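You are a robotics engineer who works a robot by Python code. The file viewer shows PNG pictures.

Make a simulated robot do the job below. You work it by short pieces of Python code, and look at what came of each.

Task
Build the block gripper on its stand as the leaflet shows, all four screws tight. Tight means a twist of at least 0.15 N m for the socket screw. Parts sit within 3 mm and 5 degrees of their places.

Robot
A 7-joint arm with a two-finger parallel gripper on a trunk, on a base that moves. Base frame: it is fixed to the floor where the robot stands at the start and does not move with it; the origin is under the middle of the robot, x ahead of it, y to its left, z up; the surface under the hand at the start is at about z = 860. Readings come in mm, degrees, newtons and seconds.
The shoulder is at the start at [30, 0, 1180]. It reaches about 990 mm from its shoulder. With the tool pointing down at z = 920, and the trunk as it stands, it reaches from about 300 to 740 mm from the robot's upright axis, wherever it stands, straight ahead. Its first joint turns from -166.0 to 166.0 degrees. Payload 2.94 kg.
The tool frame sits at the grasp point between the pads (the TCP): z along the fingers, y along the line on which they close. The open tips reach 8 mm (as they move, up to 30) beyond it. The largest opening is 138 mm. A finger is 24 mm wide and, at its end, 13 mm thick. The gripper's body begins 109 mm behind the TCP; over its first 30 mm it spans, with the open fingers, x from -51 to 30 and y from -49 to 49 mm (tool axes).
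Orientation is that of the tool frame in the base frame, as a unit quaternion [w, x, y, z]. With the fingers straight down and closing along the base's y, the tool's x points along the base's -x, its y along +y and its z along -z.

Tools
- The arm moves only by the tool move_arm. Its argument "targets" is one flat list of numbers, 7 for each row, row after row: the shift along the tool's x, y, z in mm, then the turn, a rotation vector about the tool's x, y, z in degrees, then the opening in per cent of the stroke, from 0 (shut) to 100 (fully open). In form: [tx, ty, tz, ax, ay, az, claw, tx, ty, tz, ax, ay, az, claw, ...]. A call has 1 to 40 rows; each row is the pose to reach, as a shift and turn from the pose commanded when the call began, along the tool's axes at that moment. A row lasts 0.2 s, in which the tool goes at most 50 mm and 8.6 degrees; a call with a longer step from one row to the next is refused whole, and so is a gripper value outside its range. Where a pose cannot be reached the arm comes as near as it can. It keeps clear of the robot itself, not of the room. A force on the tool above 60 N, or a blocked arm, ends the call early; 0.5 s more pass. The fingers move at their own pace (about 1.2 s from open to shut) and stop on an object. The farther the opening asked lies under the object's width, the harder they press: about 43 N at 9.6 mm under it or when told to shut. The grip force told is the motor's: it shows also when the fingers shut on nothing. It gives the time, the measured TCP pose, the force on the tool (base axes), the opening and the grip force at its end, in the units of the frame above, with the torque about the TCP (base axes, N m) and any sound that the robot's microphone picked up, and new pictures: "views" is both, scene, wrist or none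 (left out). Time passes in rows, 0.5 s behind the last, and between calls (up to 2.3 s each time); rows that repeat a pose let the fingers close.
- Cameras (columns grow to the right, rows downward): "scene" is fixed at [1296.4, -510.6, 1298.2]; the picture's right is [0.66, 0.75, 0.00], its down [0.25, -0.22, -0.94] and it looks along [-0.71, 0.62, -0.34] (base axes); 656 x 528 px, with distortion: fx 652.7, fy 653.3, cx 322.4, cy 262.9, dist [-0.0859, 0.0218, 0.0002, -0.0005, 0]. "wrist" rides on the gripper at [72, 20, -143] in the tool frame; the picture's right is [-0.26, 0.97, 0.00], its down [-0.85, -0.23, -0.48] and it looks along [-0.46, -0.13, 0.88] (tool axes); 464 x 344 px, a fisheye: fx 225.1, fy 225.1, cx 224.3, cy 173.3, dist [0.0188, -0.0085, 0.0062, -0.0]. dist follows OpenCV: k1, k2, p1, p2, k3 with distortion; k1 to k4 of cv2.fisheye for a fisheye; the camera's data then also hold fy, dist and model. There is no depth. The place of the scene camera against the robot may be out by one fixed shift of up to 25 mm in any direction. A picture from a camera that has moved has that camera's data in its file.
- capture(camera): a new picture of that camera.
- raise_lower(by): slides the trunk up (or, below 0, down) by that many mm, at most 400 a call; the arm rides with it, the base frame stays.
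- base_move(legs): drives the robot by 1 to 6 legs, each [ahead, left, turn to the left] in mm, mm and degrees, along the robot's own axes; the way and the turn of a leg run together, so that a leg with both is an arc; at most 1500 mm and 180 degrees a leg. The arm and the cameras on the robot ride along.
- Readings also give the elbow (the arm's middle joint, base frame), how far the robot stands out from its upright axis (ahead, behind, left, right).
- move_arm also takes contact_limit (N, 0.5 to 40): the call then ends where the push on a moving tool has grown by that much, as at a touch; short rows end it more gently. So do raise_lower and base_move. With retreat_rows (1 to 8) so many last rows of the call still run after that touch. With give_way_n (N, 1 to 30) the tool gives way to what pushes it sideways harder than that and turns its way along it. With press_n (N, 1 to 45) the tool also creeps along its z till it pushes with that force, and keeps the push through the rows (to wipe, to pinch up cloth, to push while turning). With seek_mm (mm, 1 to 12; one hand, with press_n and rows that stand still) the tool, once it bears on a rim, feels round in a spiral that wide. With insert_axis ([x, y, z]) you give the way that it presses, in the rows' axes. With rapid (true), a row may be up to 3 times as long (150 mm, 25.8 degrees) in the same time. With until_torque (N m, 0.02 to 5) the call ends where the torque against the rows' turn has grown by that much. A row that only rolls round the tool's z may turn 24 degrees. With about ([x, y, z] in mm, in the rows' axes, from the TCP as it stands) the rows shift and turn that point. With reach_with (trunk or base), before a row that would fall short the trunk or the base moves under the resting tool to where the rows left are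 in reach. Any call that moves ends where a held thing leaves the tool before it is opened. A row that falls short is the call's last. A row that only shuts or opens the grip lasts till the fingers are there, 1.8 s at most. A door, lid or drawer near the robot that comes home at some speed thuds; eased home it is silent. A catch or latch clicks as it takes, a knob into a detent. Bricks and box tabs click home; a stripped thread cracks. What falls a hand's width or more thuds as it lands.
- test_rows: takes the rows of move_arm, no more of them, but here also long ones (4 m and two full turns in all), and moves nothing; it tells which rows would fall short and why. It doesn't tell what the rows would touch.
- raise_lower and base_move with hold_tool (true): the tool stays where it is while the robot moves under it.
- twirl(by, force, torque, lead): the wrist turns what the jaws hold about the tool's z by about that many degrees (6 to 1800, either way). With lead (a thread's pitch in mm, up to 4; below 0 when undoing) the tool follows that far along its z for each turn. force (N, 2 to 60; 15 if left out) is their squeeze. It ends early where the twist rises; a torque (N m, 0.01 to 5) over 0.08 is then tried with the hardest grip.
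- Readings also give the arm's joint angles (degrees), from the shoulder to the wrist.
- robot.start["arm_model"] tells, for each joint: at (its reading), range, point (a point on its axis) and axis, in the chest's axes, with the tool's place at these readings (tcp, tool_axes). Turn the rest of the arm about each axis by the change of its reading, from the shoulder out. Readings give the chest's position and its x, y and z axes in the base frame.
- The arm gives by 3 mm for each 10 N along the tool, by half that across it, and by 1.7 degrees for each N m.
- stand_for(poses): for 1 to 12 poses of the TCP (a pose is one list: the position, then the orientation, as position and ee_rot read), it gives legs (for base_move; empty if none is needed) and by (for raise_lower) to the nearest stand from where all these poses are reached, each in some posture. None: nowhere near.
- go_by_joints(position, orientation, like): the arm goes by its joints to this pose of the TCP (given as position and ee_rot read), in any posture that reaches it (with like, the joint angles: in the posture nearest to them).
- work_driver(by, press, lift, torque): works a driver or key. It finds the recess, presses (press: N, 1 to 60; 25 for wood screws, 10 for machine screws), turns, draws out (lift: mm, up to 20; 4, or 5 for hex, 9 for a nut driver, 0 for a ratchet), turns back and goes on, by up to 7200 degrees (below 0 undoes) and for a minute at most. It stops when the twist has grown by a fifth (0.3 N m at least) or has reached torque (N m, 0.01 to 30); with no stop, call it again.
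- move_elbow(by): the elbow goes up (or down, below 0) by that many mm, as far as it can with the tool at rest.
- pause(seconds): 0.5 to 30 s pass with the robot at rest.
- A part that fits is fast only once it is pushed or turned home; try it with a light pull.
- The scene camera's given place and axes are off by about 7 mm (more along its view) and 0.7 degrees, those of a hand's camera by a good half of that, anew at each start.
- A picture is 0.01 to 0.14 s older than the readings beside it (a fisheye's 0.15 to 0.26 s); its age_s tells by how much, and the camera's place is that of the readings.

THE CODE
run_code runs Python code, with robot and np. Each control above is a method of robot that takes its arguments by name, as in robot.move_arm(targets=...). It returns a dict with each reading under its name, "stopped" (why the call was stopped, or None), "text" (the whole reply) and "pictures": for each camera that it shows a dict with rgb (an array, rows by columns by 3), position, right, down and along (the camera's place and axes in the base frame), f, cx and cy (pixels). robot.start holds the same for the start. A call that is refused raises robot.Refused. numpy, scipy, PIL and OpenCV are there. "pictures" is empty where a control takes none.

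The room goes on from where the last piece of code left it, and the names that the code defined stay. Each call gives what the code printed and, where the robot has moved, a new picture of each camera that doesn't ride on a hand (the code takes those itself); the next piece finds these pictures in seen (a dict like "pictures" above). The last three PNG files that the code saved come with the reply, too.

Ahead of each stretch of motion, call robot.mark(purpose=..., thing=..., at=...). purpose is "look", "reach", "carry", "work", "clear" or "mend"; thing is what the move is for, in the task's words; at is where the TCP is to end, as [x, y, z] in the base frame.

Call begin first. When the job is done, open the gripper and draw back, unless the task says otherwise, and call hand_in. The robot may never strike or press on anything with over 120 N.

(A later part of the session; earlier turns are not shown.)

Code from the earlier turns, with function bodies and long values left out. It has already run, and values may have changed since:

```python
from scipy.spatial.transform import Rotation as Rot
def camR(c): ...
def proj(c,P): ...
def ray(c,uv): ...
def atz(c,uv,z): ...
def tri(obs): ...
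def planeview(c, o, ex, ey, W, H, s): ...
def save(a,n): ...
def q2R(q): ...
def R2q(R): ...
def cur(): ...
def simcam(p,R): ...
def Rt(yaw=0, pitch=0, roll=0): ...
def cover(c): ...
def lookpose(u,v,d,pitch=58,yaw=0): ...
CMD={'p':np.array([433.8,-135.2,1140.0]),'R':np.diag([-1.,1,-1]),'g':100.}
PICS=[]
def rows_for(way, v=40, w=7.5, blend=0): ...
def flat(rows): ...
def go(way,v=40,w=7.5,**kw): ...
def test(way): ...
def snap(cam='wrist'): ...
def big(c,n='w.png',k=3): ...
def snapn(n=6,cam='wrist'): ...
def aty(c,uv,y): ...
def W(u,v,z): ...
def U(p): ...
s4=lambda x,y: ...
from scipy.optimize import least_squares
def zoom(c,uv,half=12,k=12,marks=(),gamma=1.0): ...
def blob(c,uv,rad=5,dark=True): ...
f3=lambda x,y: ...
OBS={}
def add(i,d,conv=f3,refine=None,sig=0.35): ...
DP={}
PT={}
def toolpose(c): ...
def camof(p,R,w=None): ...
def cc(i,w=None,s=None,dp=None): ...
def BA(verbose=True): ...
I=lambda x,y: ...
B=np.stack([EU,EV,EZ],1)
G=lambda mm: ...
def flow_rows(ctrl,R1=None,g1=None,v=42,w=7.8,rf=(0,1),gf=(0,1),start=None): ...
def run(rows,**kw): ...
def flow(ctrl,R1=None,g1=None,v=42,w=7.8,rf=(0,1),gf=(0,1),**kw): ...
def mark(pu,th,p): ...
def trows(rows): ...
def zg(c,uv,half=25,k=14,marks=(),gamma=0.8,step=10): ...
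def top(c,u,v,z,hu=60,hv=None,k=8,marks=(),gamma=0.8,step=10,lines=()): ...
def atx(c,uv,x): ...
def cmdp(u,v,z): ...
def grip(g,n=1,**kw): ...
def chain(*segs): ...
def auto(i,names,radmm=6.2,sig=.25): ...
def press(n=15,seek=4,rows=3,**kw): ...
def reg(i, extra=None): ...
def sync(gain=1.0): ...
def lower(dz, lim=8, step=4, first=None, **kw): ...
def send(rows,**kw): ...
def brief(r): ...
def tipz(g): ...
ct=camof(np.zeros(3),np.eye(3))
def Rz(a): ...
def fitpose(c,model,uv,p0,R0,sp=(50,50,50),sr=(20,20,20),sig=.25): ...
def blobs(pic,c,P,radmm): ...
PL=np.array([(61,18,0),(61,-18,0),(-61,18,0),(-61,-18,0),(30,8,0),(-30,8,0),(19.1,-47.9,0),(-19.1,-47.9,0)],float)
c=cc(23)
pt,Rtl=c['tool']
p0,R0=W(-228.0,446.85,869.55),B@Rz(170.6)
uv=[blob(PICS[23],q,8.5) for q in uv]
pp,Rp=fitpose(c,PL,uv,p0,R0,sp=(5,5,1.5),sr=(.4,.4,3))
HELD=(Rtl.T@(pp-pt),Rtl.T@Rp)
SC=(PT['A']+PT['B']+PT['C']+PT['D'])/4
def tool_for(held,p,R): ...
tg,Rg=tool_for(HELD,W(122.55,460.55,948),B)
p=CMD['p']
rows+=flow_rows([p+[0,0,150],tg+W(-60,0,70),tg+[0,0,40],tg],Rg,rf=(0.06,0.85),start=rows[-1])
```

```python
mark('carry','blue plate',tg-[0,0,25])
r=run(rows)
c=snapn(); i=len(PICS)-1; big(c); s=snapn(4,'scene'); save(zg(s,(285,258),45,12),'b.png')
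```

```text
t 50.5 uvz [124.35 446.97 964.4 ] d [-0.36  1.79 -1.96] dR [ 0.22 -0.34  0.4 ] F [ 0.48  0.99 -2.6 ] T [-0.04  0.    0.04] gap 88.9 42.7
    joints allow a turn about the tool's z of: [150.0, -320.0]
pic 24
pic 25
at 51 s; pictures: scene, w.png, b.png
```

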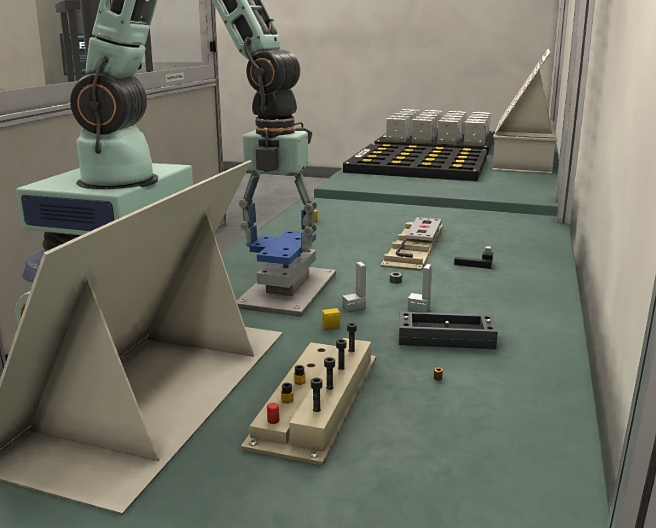

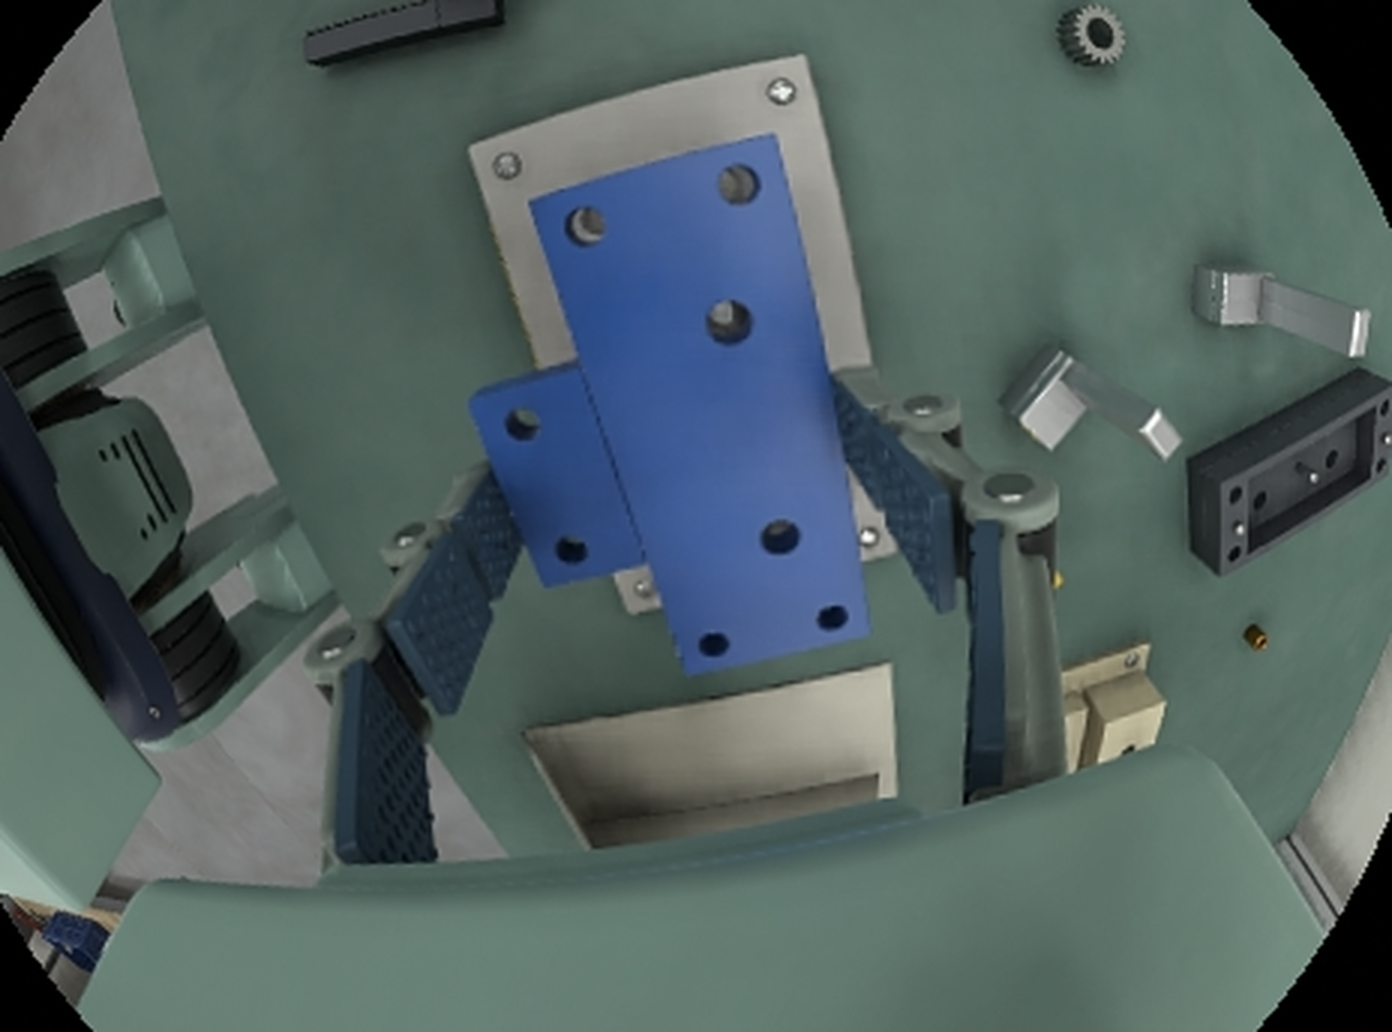

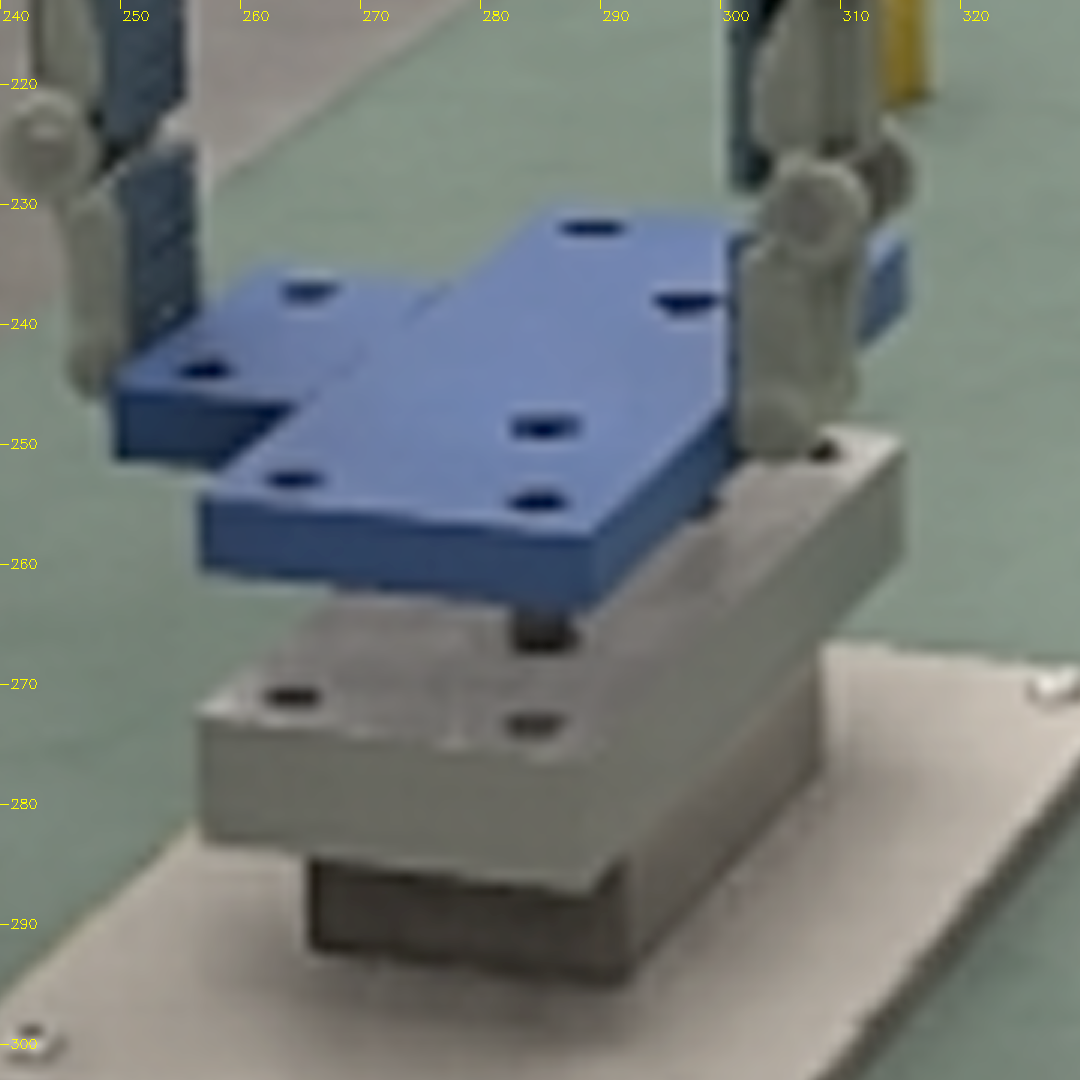

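```python
add(24,dict(FL=(507,165),BL=(781,91),BR=(868,537),pin=(1100,35),hp1=(1240,528),hax=(1312,477),h1=(1235,554),h2=(1235,495),bush=(1261,641),tBL=(1132,659),e2=(890,662),e1=(524,732),hd1=(1259,500),hd2=(1332,459)),sig=.45)
pt,Rtl=reg(24)
def heldpose(pt,Rtl,H=None):
    H=H or HELD
    p,R=pt+Rtl@H[0],Rtl@H[1]; print('part at',U(p),'rot',U(np.degrees(Rot.from_matrix(R@B.T).as_rotvec()))); return p,R
pp,Rp=heldpose(pt,Rtl)
sc=cc(25)
print(proj(sc,pp+PL@Rp.T))
print([blob(PICS[25],q,3.2).round(2) for q in [(284.7,254.8),(264.5,253.0),(289.3,232.0),(285.4,248.6),(297.2,238.2),(257.1,243.8),(265.6,237.3)]])
print([ (blob(PICS[5],proj(sc,PT[n]),3.2)-proj(sc,PT[n])).round(2) for n in 'ABCDRL'])
```

```text
reg 24 dp [-0.9  -0.29  0.58  0.02  0.06 -0.15] rms 0.44 tool [124.58 445.87 965.41] minus cmd [-0.12  0.7  -0.96] rot [ 0.24 -0.25  0.21] rot abs [  0.34   0.1  -89.82]
part at [122.45 461.32 947.1 ] rot [ 0.24 -0.25  0.21]
[[284.59 253.75]
 [264.16 251.75]
 [308.13 232.85]
 [289.37 231.22]
 [285.43 247.51]
 [297.21 237.3 ]
 [257.2  242.74]
 [265.49 236.41]]
[array([284.64, 256.1 ]), array([264.13, 254.68]), array([289.41, 232.  ]), array([285.39, 248.56]), array([297.3 , 238.28]), array([256.57, 245.91]), array([265.58, 237.38])]
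[array([-0.05,  1.34]), array([-0.25,  1.1 ]), array([ 0.36, -1.87]), array([-0.05, -1.66]), array([-0.1,  0.1]), array([-0.13,  0.15])]
at 51 s; pictures: none, as the robot has not moved
```

```python
def correct(pp,Rp,pgoal,Rgoal,gain=1.0,zfree=True):
    # shift and turn the commanded pose so that the part goes from (pp,Rp) onto the goal's vertical line
    dR=Rot.from_rotvec(gain*Rot.from_matrix(Rgoal@Rp.T).as_rotvec()).as_matrix()
    d=(np.asarray(pgoal)-pp)*gain; d[2]=0
    arm=pp-cur()[0]
    return d-(dR@arm-arm),dR@CMD['R']
def lower2(dz,d=np.zeros(3),R=None,lim=8,step=4,pre=1.0,**kw):
    R=CMD['R'] if R is None else R
    p=CMD['p']+d-[0,0,pre]; rows=[(p.copy(),R,CMD['g'])]
    n=int(np.ceil((dz-pre)/step))
    rows+=[(p-[0,0,(dz-pre)*k/n],R,CMD['g']) for k in range(1,n+1)]
    return send(rows,contact_limit=lim,**kw)
d,Rn=correct(pp,Rp,W(122.55,460.6,0),B,0.8)
r=lower2(27,d,Rn,lim=9)
```

```text
t 52.8 uvz [123.96 445.56 944.6 ] d [-0.84  0.92  0.  ] dR [ 0.03 -0.1   0.06] F [ 0.86 -0.52 -3.1 ] T [-0.02 -0.02 -0.04] gap 88.9 43.2
    joints allow a turn about the tool's z of: [150.0, -320.0] / stopped in row 8: the force on the tool changed by as much as was asked; the commanded pose now lies on the row's line, as far along as the tool got
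at 53 s; pictures: scene
```

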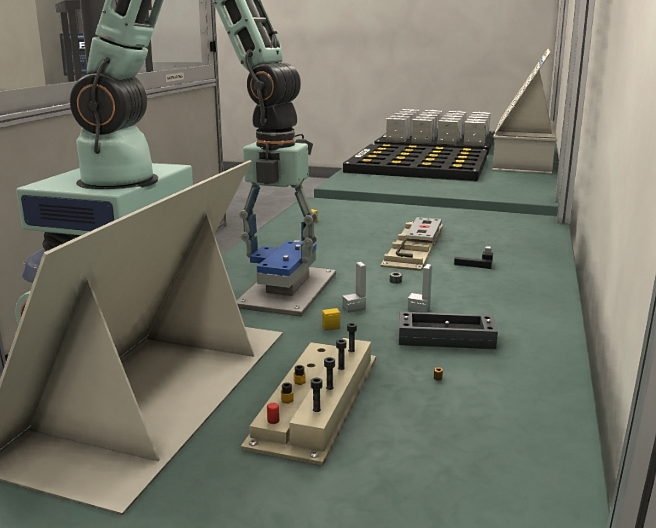

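```python
mark('work','blue plate',CMD['p']-[0,0,2])
r=press(10,0,rows=4)
c=snapn(); i=len(PICS)-1; big(c); s=snapn(4,'scene'); save(zg(s,(285,258),45,12),'b.png')
```

```text
t 53.7 uvz [123.91 445.48 944.6 ] d [-0.89  0.83  0.  ] dR [ 0.13 -0.04  0.06] F [ 2.8  -1.93  8.4 ] T [-0.   -0.43 -0.14] gap 88.9 43.4
    mean force: [0.64, -2.44, 6.57] / joints allow a turn about the tool's z of: [150.0, -320.0]
pic 26
pic 27
at 54 s; pictures: scene, w.png, b.png
```

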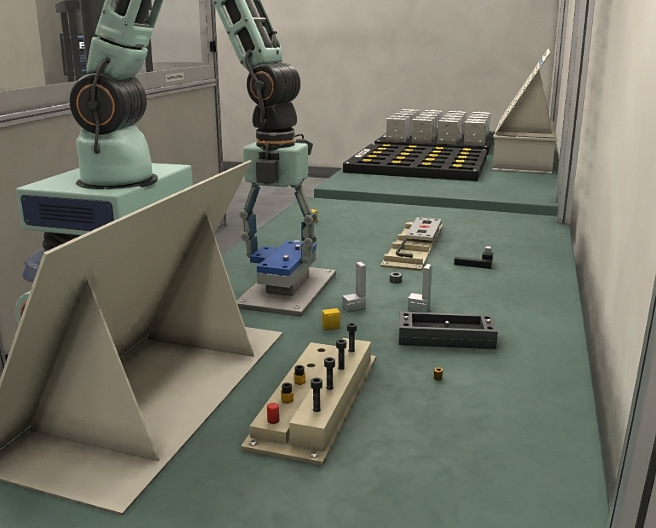

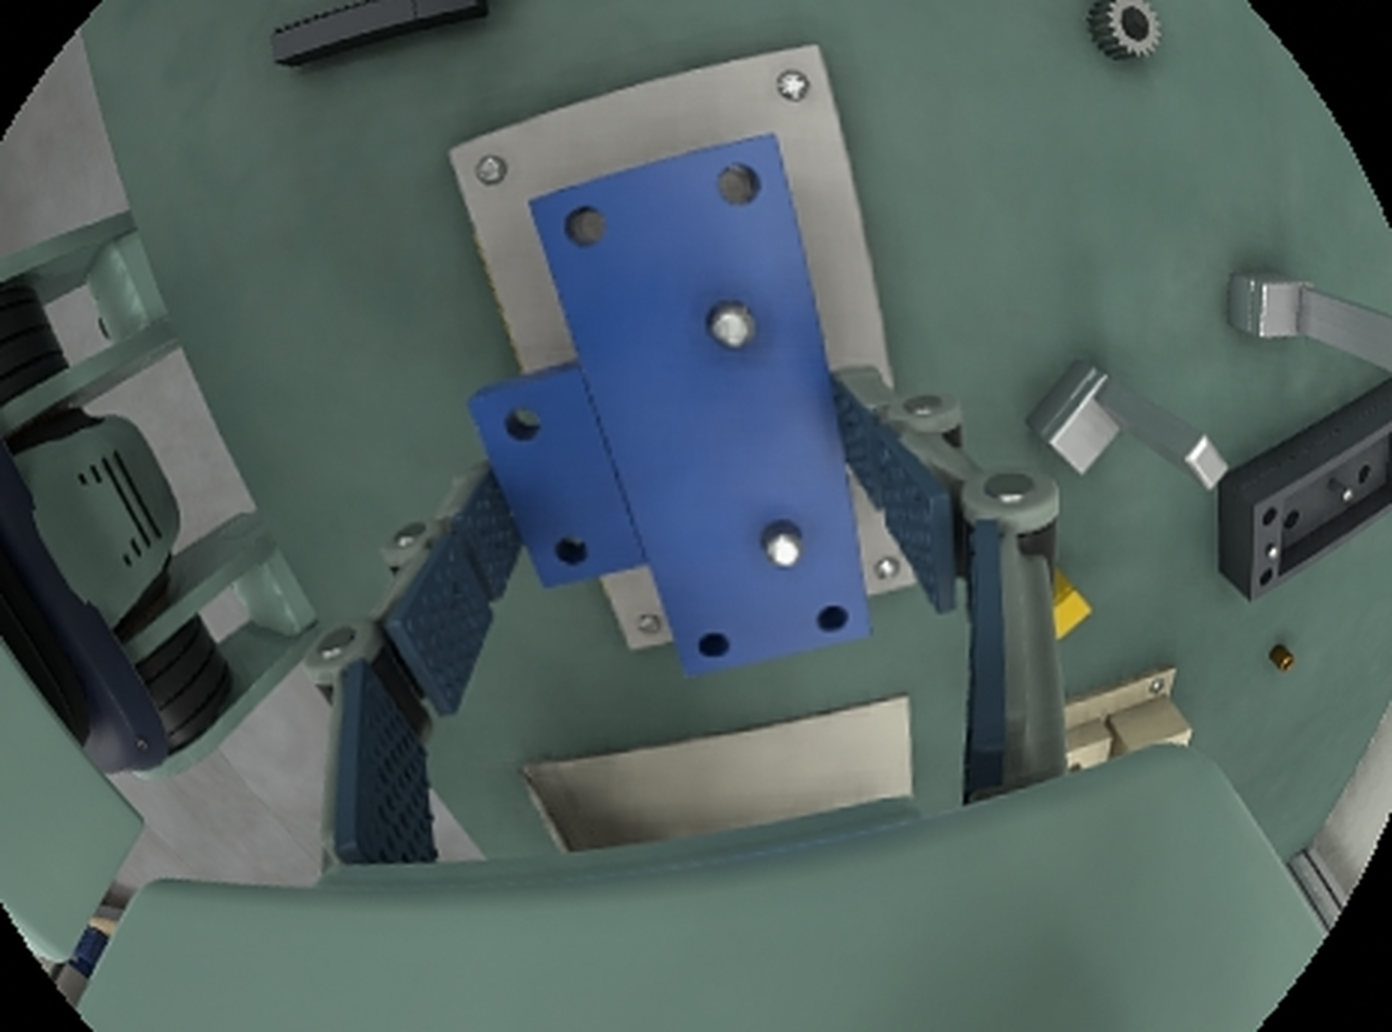

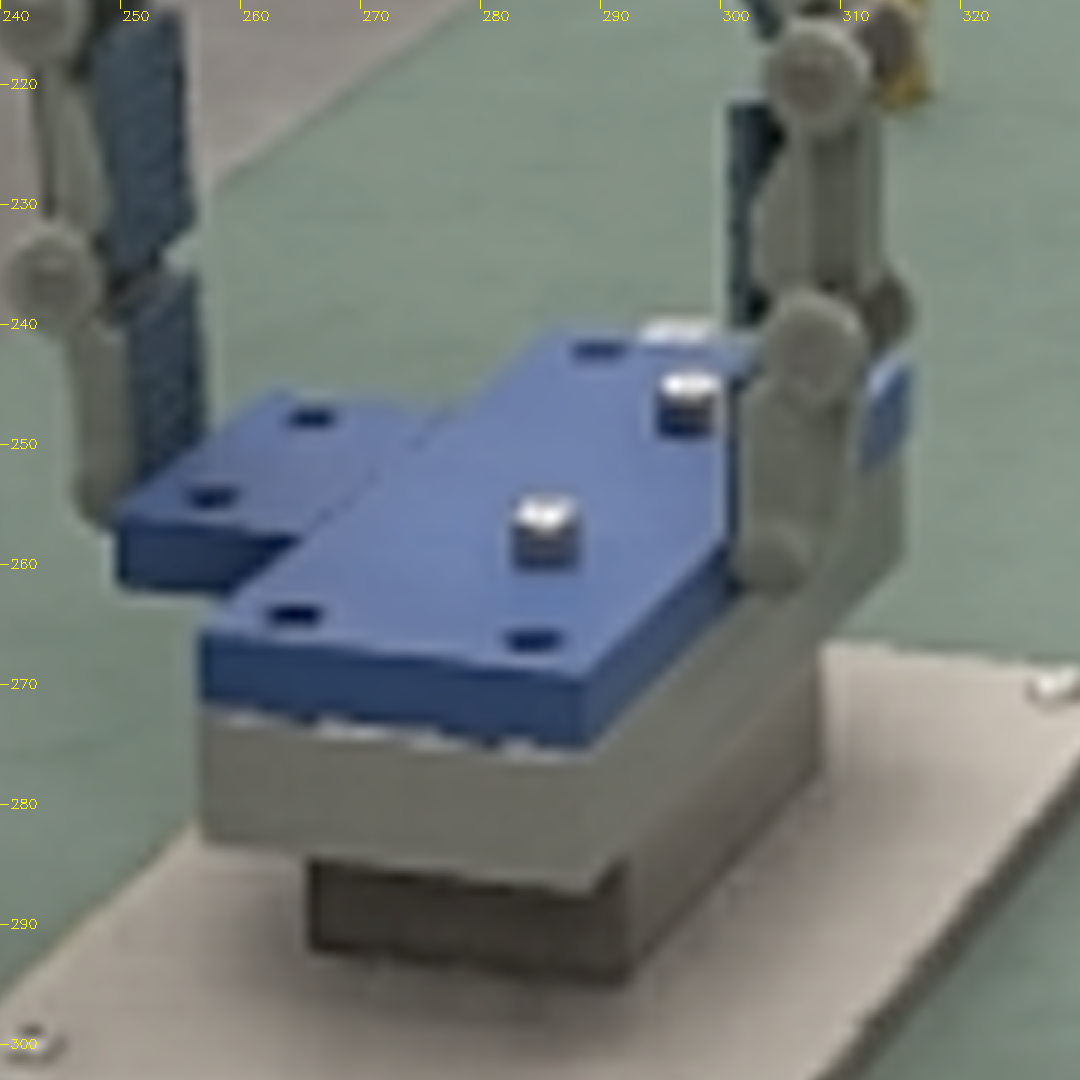

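```python
def release(g,up=25,load=0.,n=2):
    # take the push off, open, and rise straight
    CMD['p']=CMD['p']-[0,0,0.3*load]
    p=CMD['p']+[0,0,0.3*load]
    rows=[(p,CMD['R'],CMD['g'])] if load>0 else []
    rows+=[(p,CMD['R'],g)]
    rows+=[(p+[0,0,up*f],CMD['R'],g) for f in ((0.35,1) if n==2 else (0.2,0.55,1))]
    return rows
mark('clear','blue plate',CMD['p']+[0,0,25])
rows=release(G(100),25,8.4)
r=run(rows); sync(0.7)
c=snapn(); i=len(PICS)-1
add(i,{},sig=.4)
print(U(PT['f1t']),U(PT['f2t']))
tg=W(453.3,598.5,948)
mark('reach','air fitting',W(453.3,598.5,920))
rows=flow_rows([CMD['p']+W(0,20,70),W(170,640,1030),W(453,610,1030),tg],Rt(0),G(26),rf=(0.05,0.75),gf=(0.1,0.6))
print([U(r[0]).round(0) for r in rows])
save(top(i,122.5,450,925,95,65,7),'b.png')
```

```text
t 55.2 uvz [121.38 446.89 968.3 ] d [-3.42  2.25 -1.3 ] dR [ 0.13 -0.04  0.06] F [-0.09  0.05 -0.1 ] T [0.   0.02 0.02] gap 100.6 0.1
    joints allow a turn about the tool's z of: [150.0, -320.0]
pic 28
[452.57 598.25 900.47] [497.58 598.72 900.47]
[array([124., 457., 987.]), array([ 132.,  476., 1002.]), array([ 144.,  496., 1011.]), array([ 159.,  515., 1017.]), array([ 177.,  533., 1021.]), array([ 197.,  548., 1023.]), array([ 218.,  562., 1024.]), array([ 241.,  573., 1023.]), array([ 264.,  583., 1022.]), array([ 288.,  590., 1020.]), array([ 313.,  597., 1017.]), array([ 337.,  601., 1013.]), array([ 362.,  604., 1008.]), array([396., 606., 998.]), array([432., 604., 981.]), array([451., 600., 959.]), array([453., 598., 948.])]
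at 55 s; pictures: scene, b.png
```

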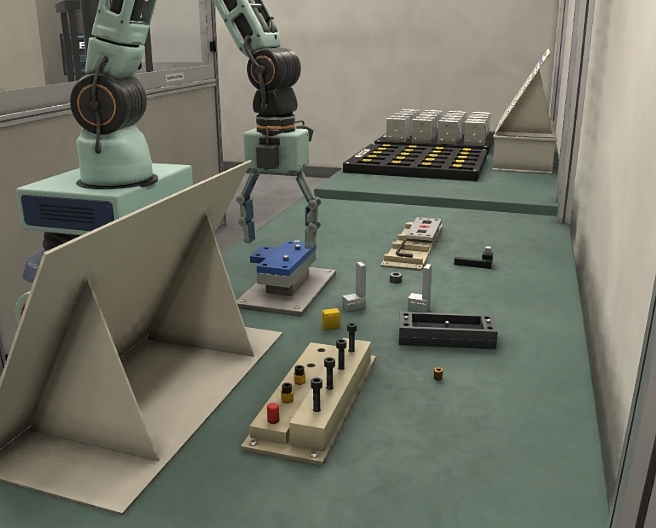

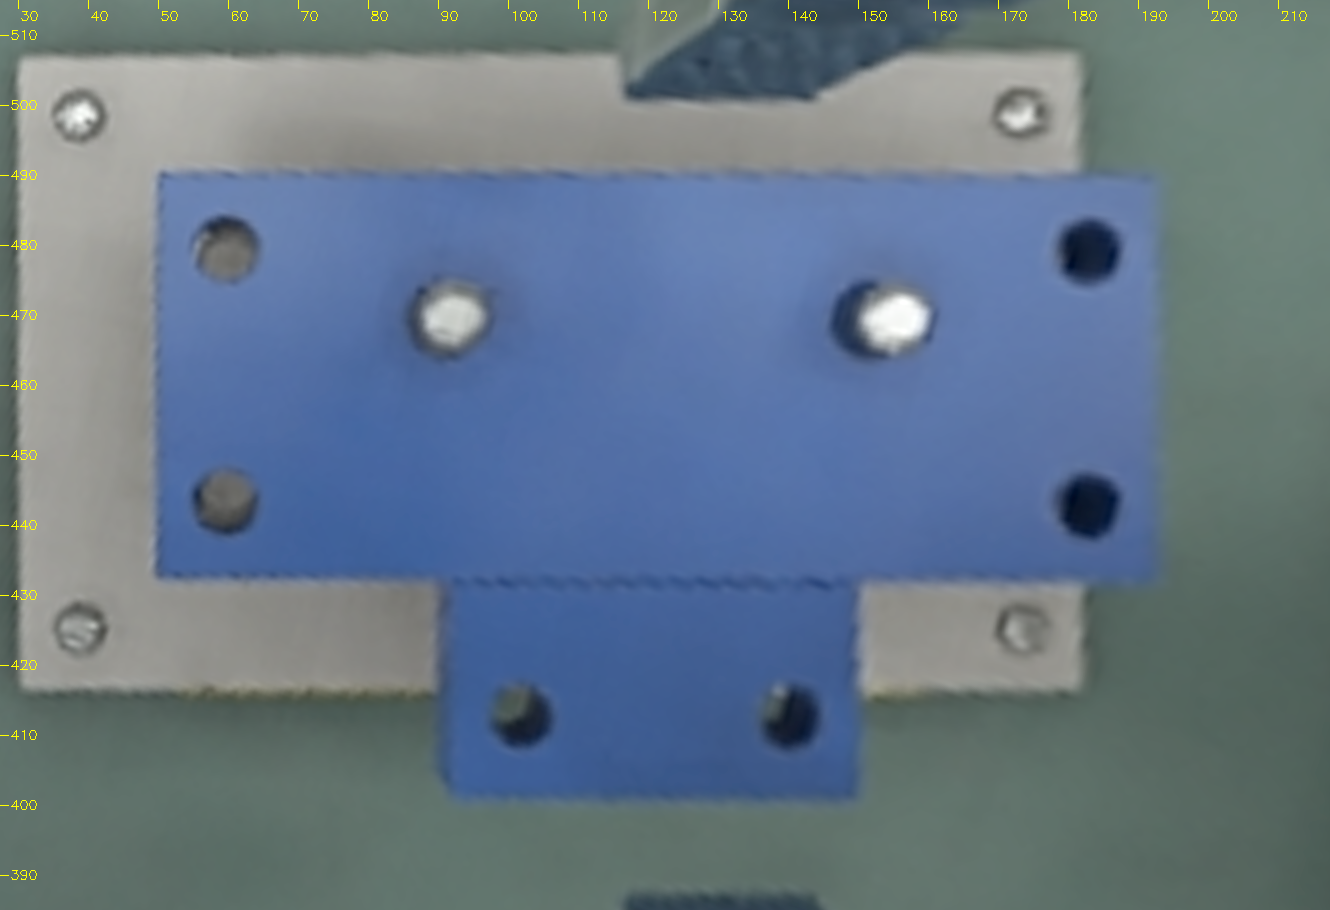

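```python
c=cc(28)
def addtop(i,d,z,rad=None,sig=.25,dark=True):
    c=cc(i)
    for n,(u,v) in d.items():
        P=W(u,v,z); uv=proj(c,P)
        if rad: uv=blob(PICS[i],uv,rad*c['f']/np.linalg.norm(P-c['position'])+0.8,dark)
        OBS[(i,n)]=(uv,sig)
addtop(28,dict(pD=(59.6,479.4),pC=(59.5,443.3),pB=(182.9,479),pA=(182.7,442.7),fL=(101.8,412.6),fR=(140.2,412.6),BL=(38.6,498.5),FL=(38.7,425.1),BR=(173.2,498.9),FR=(173.6,424.9)),925,sig=.3)
s=snapn(4,'scene'); si=len(PICS)-1
save(zg(s,(285,258),40,14),'b.png')
r=run(rows)
c=snapn(); i=len(PICS)-1; big(c)
save(top(i,475,615,900.4,85,55,8,marks=[U(PT[n]) for n in ('f1t','f2t','capt')]),'a.png')
```

```text
pic 29
t 59.0 uvz [453.11 599.34 946.9 ] d [-0.19  0.84 -1.1 ] dR [ 0.03  0.11 -0.11] F [1.1  0.27 0.3 ] T [ 0.03 -0.03  0.02] gap 26.0 0.1
    joints allow a turn about the tool's z of: [240.0, -170.0]
pic 30
at 59 s; pictures: scene, b.png, w.png, a.png
```

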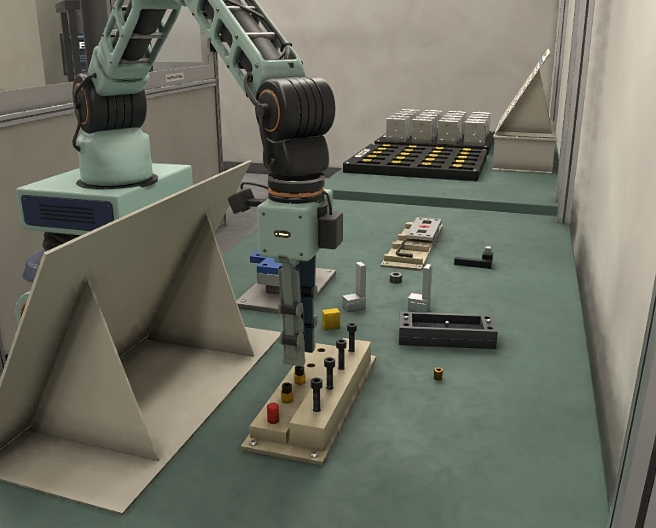

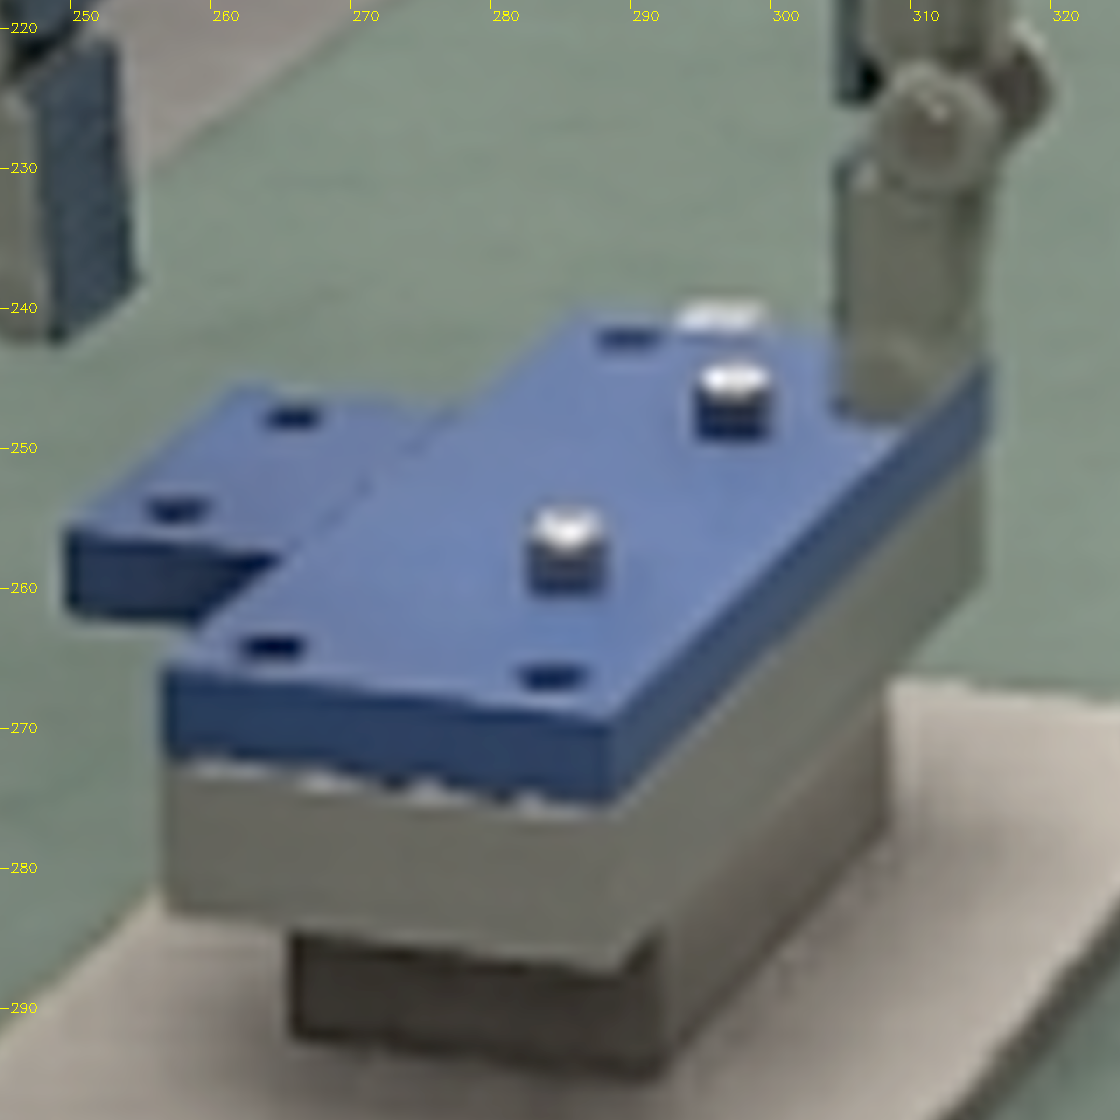

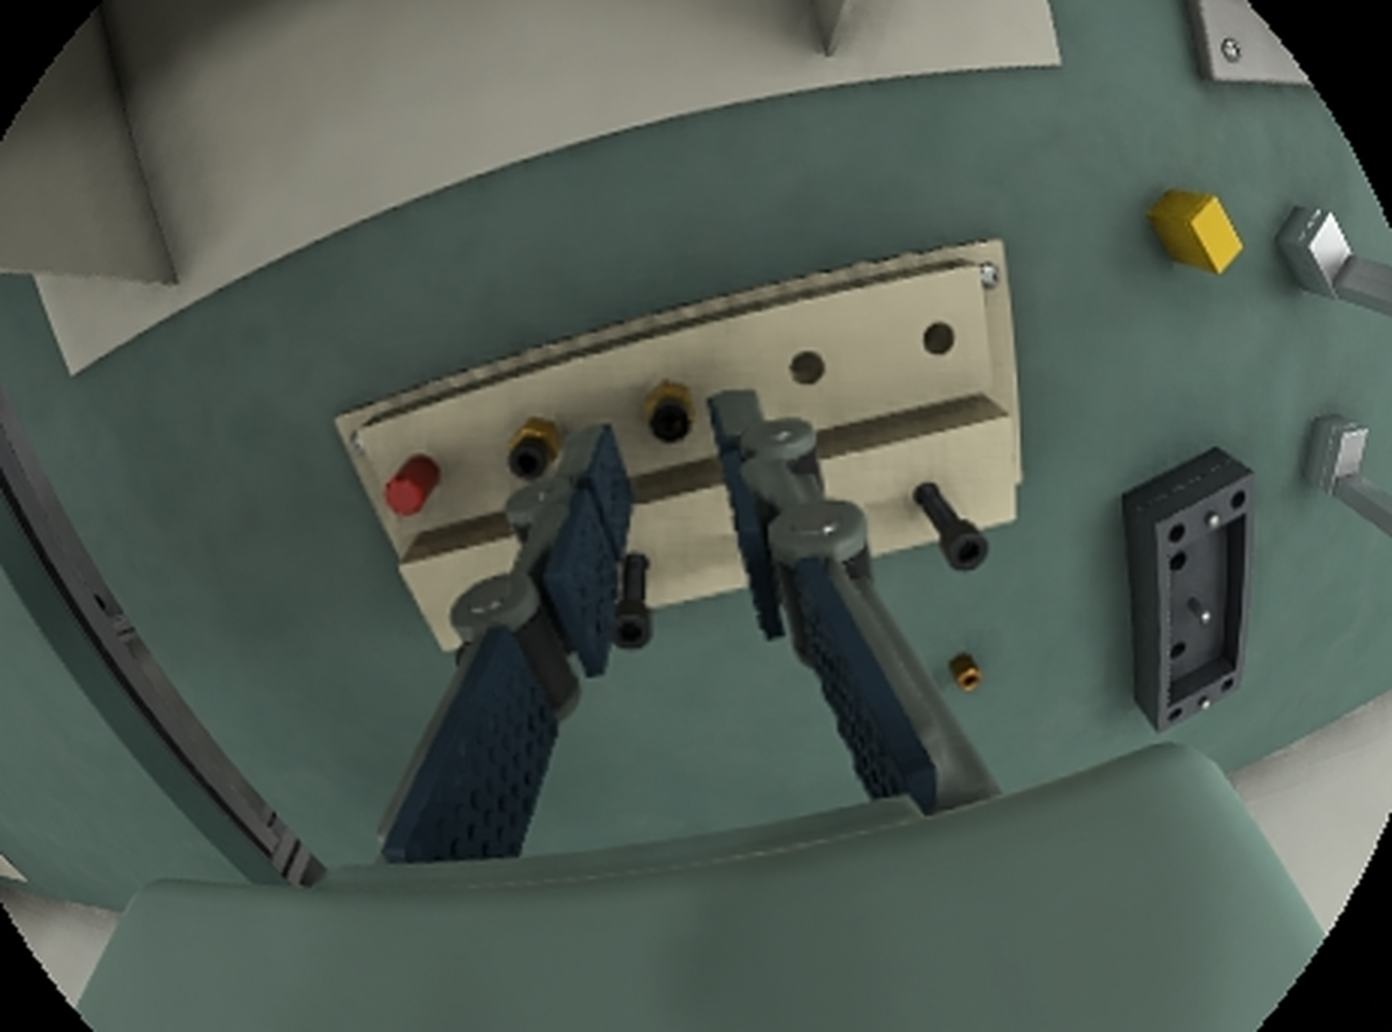

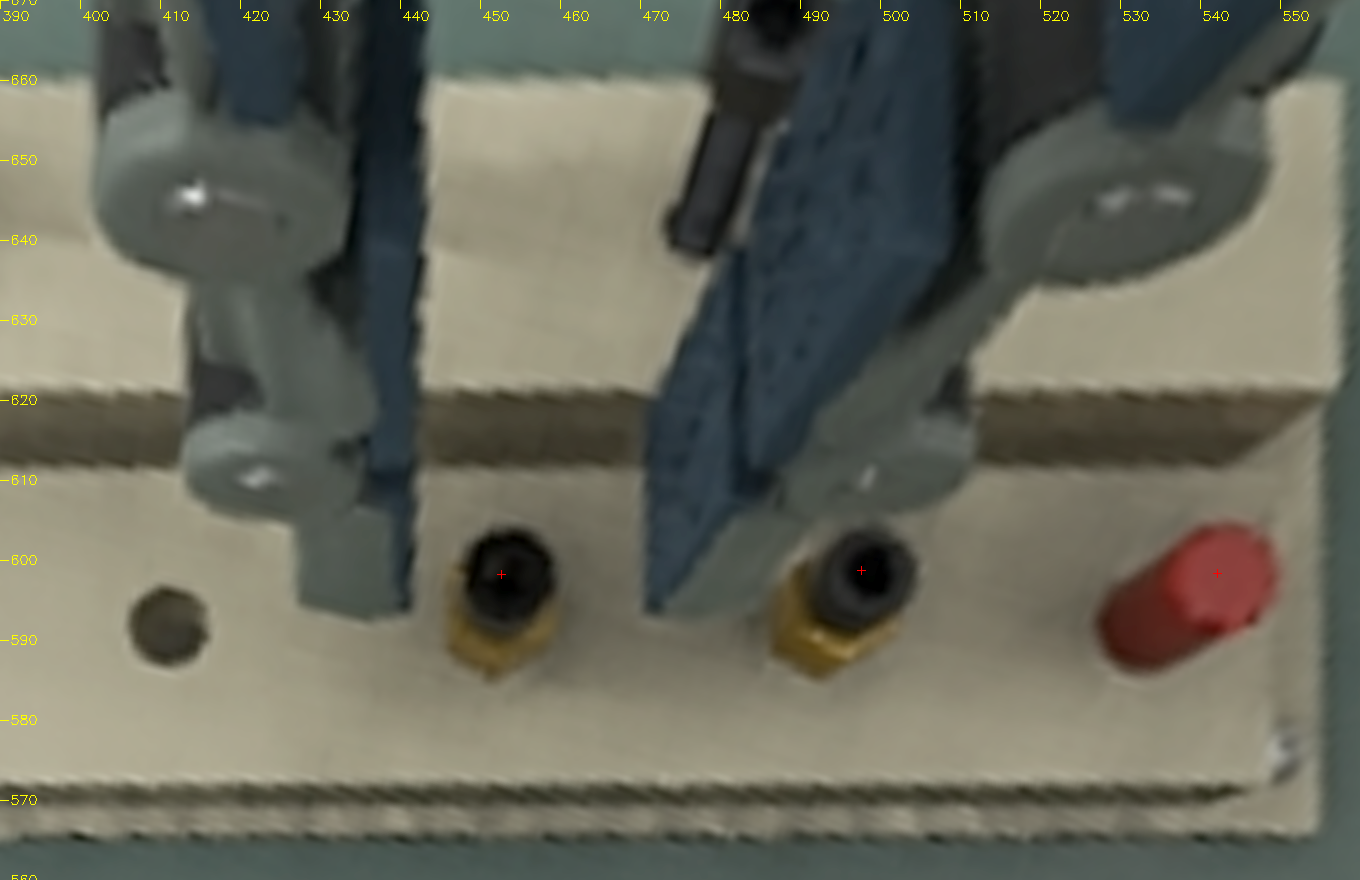

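```python
add(29,dict(pA=(264.4,264.2),pB=(284.3,266.3),pC=(289.8,242.1),fL=(266.0,247.8),fR=(257.6,254.4)),conv=I,sig=.25)
auto(30,['d1b','d2b'],6.5); 
addtop(30,dict(f1t=(453.8,598.2),f2t=(498.9,598.4),capt=(543.3,598.0)),900.4,sig=.3)
add(30,dict(s1t=(967,551),s3t=(632,629),s1b=(926,493),s3b=(636,563),bush=(968,679),hp1=(1213,520),hp2=(1205,703),hax=(1204,616),h1=(1176,532),h2=(1239,499),h3=(1175,713),h4=(1227,684),hd1=(1178,559),hd2=(1177,649),BR=(1231,49),e2=(1060,65)),sig=.4)
BA(False)
for n in ['f1t','f2t','capt','fL','fR','pA','pB','pC','A','B','C','D','d1b','d2b']: print(n,U(PT[n]))
reg(30); sync()
tg=W(453.0,598.3,910.3)
r=run(flow_rows([tg],Rt(0),G(24),v=16)+[(tg,Rt(0),0)])
c=snapn(); save(zg(c,(220,150),35,14),'a.png')
```

```text
d1b [-0.1 -0.1] d2b [-0.5 -0.3] 
w [-5.28 -0.48  4.12  0.04 -0.02  0.15] sd [0.34 0.3  0.4  0.06 0.09 0.06]
s [ 10.15 -19.08  -0.73  -0.24  -0.04  -0.21]
f1t [453.26 598.55 900.02]
f2t [498.39 598.88 900.02]
capt [543.22 598.66 898.96]
fL [102.29 413.02 925.04]
fR [140.43 412.93 925.12]
pA [182.76 442.81 924.95]
pB [182.99 478.73 925.1 ]
pC [ 60.32 443.54 925.5 ]
A [183.63 442.66 913.06]
B [183.66 478.64 913.3 ]
C [ 61.58 442.79 913.42]
D [ 61.47 478.92 913.06]
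d1b [363.23 598.82 878.82]
d2b [408.2  598.88 878.99]
reg 30 dp [ 0.17  0.52 -0.5  -0.02 -0.   -0.03] rms 0.19 tool [453.45 599.79 946.86] minus cmd [ 0.15  1.29 -1.14] rot [-0.04  0.09 -0.15] rot abs [-0.04  0.09 -0.15]
t 60.8 uvz [451.82 597.2  911.5 ] d [-1.18 -1.1   1.2 ] dR [-0.22  0.06  0.36] F [ 0.57  0.36 -0.4 ] T [-0.02  0.    0.04] gap 14.1 42.3
    joints allow a turn about the tool's z of: [240.0, -170.0]
pic 31
at 61 s; pictures: scene, a.png
```

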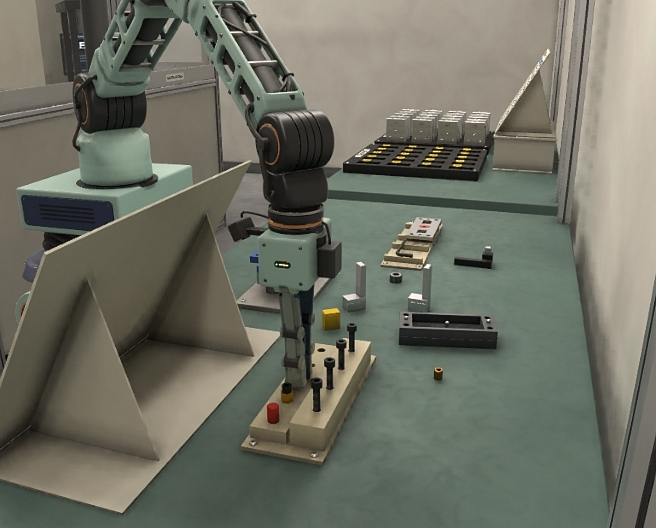

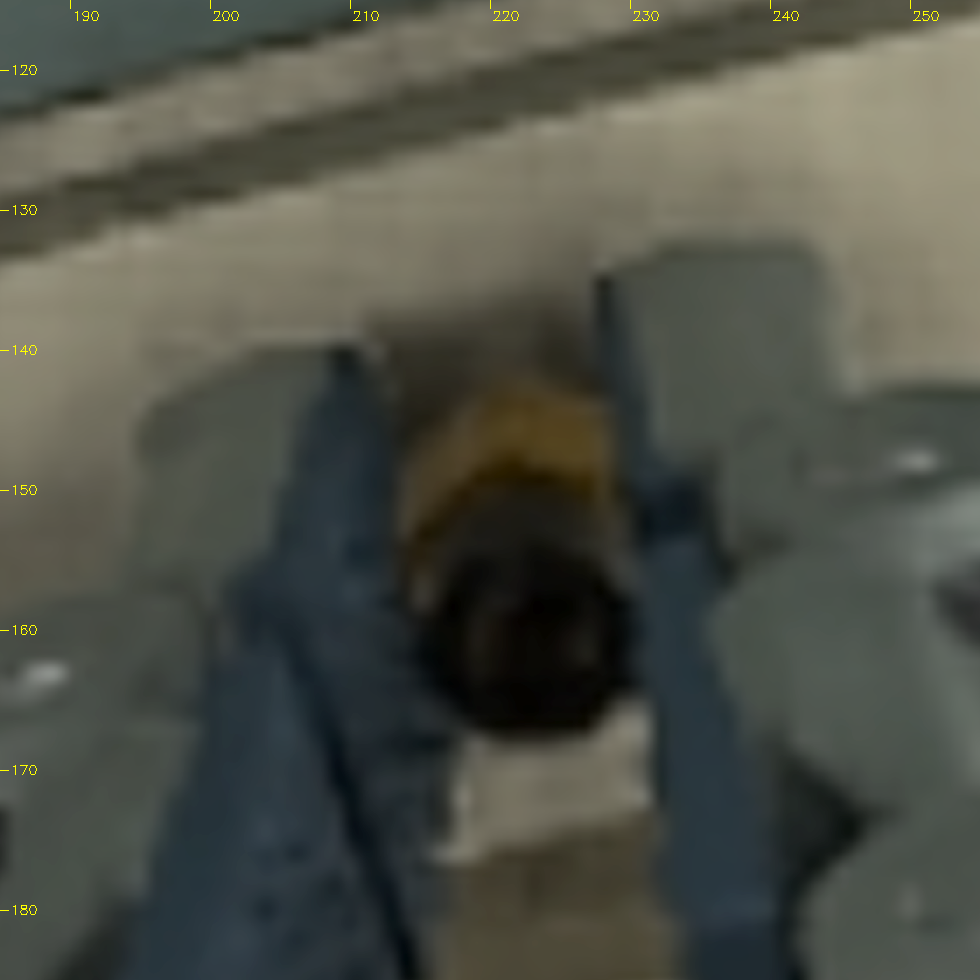

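```python
ct=camof(np.zeros(3),np.eye(3)); q=atz(ct,(222.7,160.7),11); print(q)
sync(0.5)
def carry_from_tray(tgt,R=None,lift=(6,18),ctrl=None):
    p=CMD['p']; rows=[(p+[0,0,z],CMD['R'],CMD['g']) for z in lift]
    ut,vt,zt=U(tgt)
    rows+=flow_rows(ctrl or [p+[0,0,110],W(170,665,1030),W(ut,vt+8,zt+65),tgt],Rt(0) if R is None else R,start=rows[-1])
    print([tuple(int(x) for x in U(r[0])) for r in rows]); return rows
tgt=W(102.6,413.0+q[0],973)
rows=carry_from_tray(tgt)
mark('carry','air fitting',tgt-[0,0,16])
r=run(rows)
c=snapn(); i=len(PICS)-1; s=snapn(4,'scene')
auto(i,['pA','pC','fR'],6.3); p,R=reg(i)
save(np.hstack([zg(c,(220,150),25,13),zg(s,(266,240),25,13)]),'a.png'); big(c)
print(U(p+R@[q[0],q[1],40]),U(PT['fL']))
```

```text
[-1.14 -0.39 11.  ]
[(452, 597, 916), (452, 597, 928), (446, 598, 950), (415, 602, 977), (377, 602, 993), (337, 598, 1004), (297, 590, 1012), (258, 576, 1017), (222, 558, 1020), (187, 534, 1021), (157, 506, 1019), (132, 474, 1013), (112, 439, 1002), (103, 416, 984), (102, 411, 973)]
t 64.3 uvz [103.39 408.92 972.  ] d [ 0.79 -2.94 -1.  ] dR [ 0.05 -0.25 -0.11] F [-1.27  0.42  0.2 ] T [ 0.   -0.04 -0.03] gap 14.1 42.7
    joints allow a turn about the tool's z of: [180.0, -240.0]
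pic 32
pic 33
pA [-0.5  0.4] pC [-0.4  0.1] fR [0.3 2. ] 
reg 32 dp [-0.59  0.05 -0.    0.04  0.02 -0.03] rms 0.65 tool [103.47 408.54 971.81] minus cmd [ 0.87 -3.32 -1.19] rot [ 0.07 -0.08 -0.21] rot abs [ 0.07 -0.08 -0.21]
[103.92 409.73 931.81] [102.29 413.02 925.04]
at 64 s; pictures: scene, a.png, w.png
```

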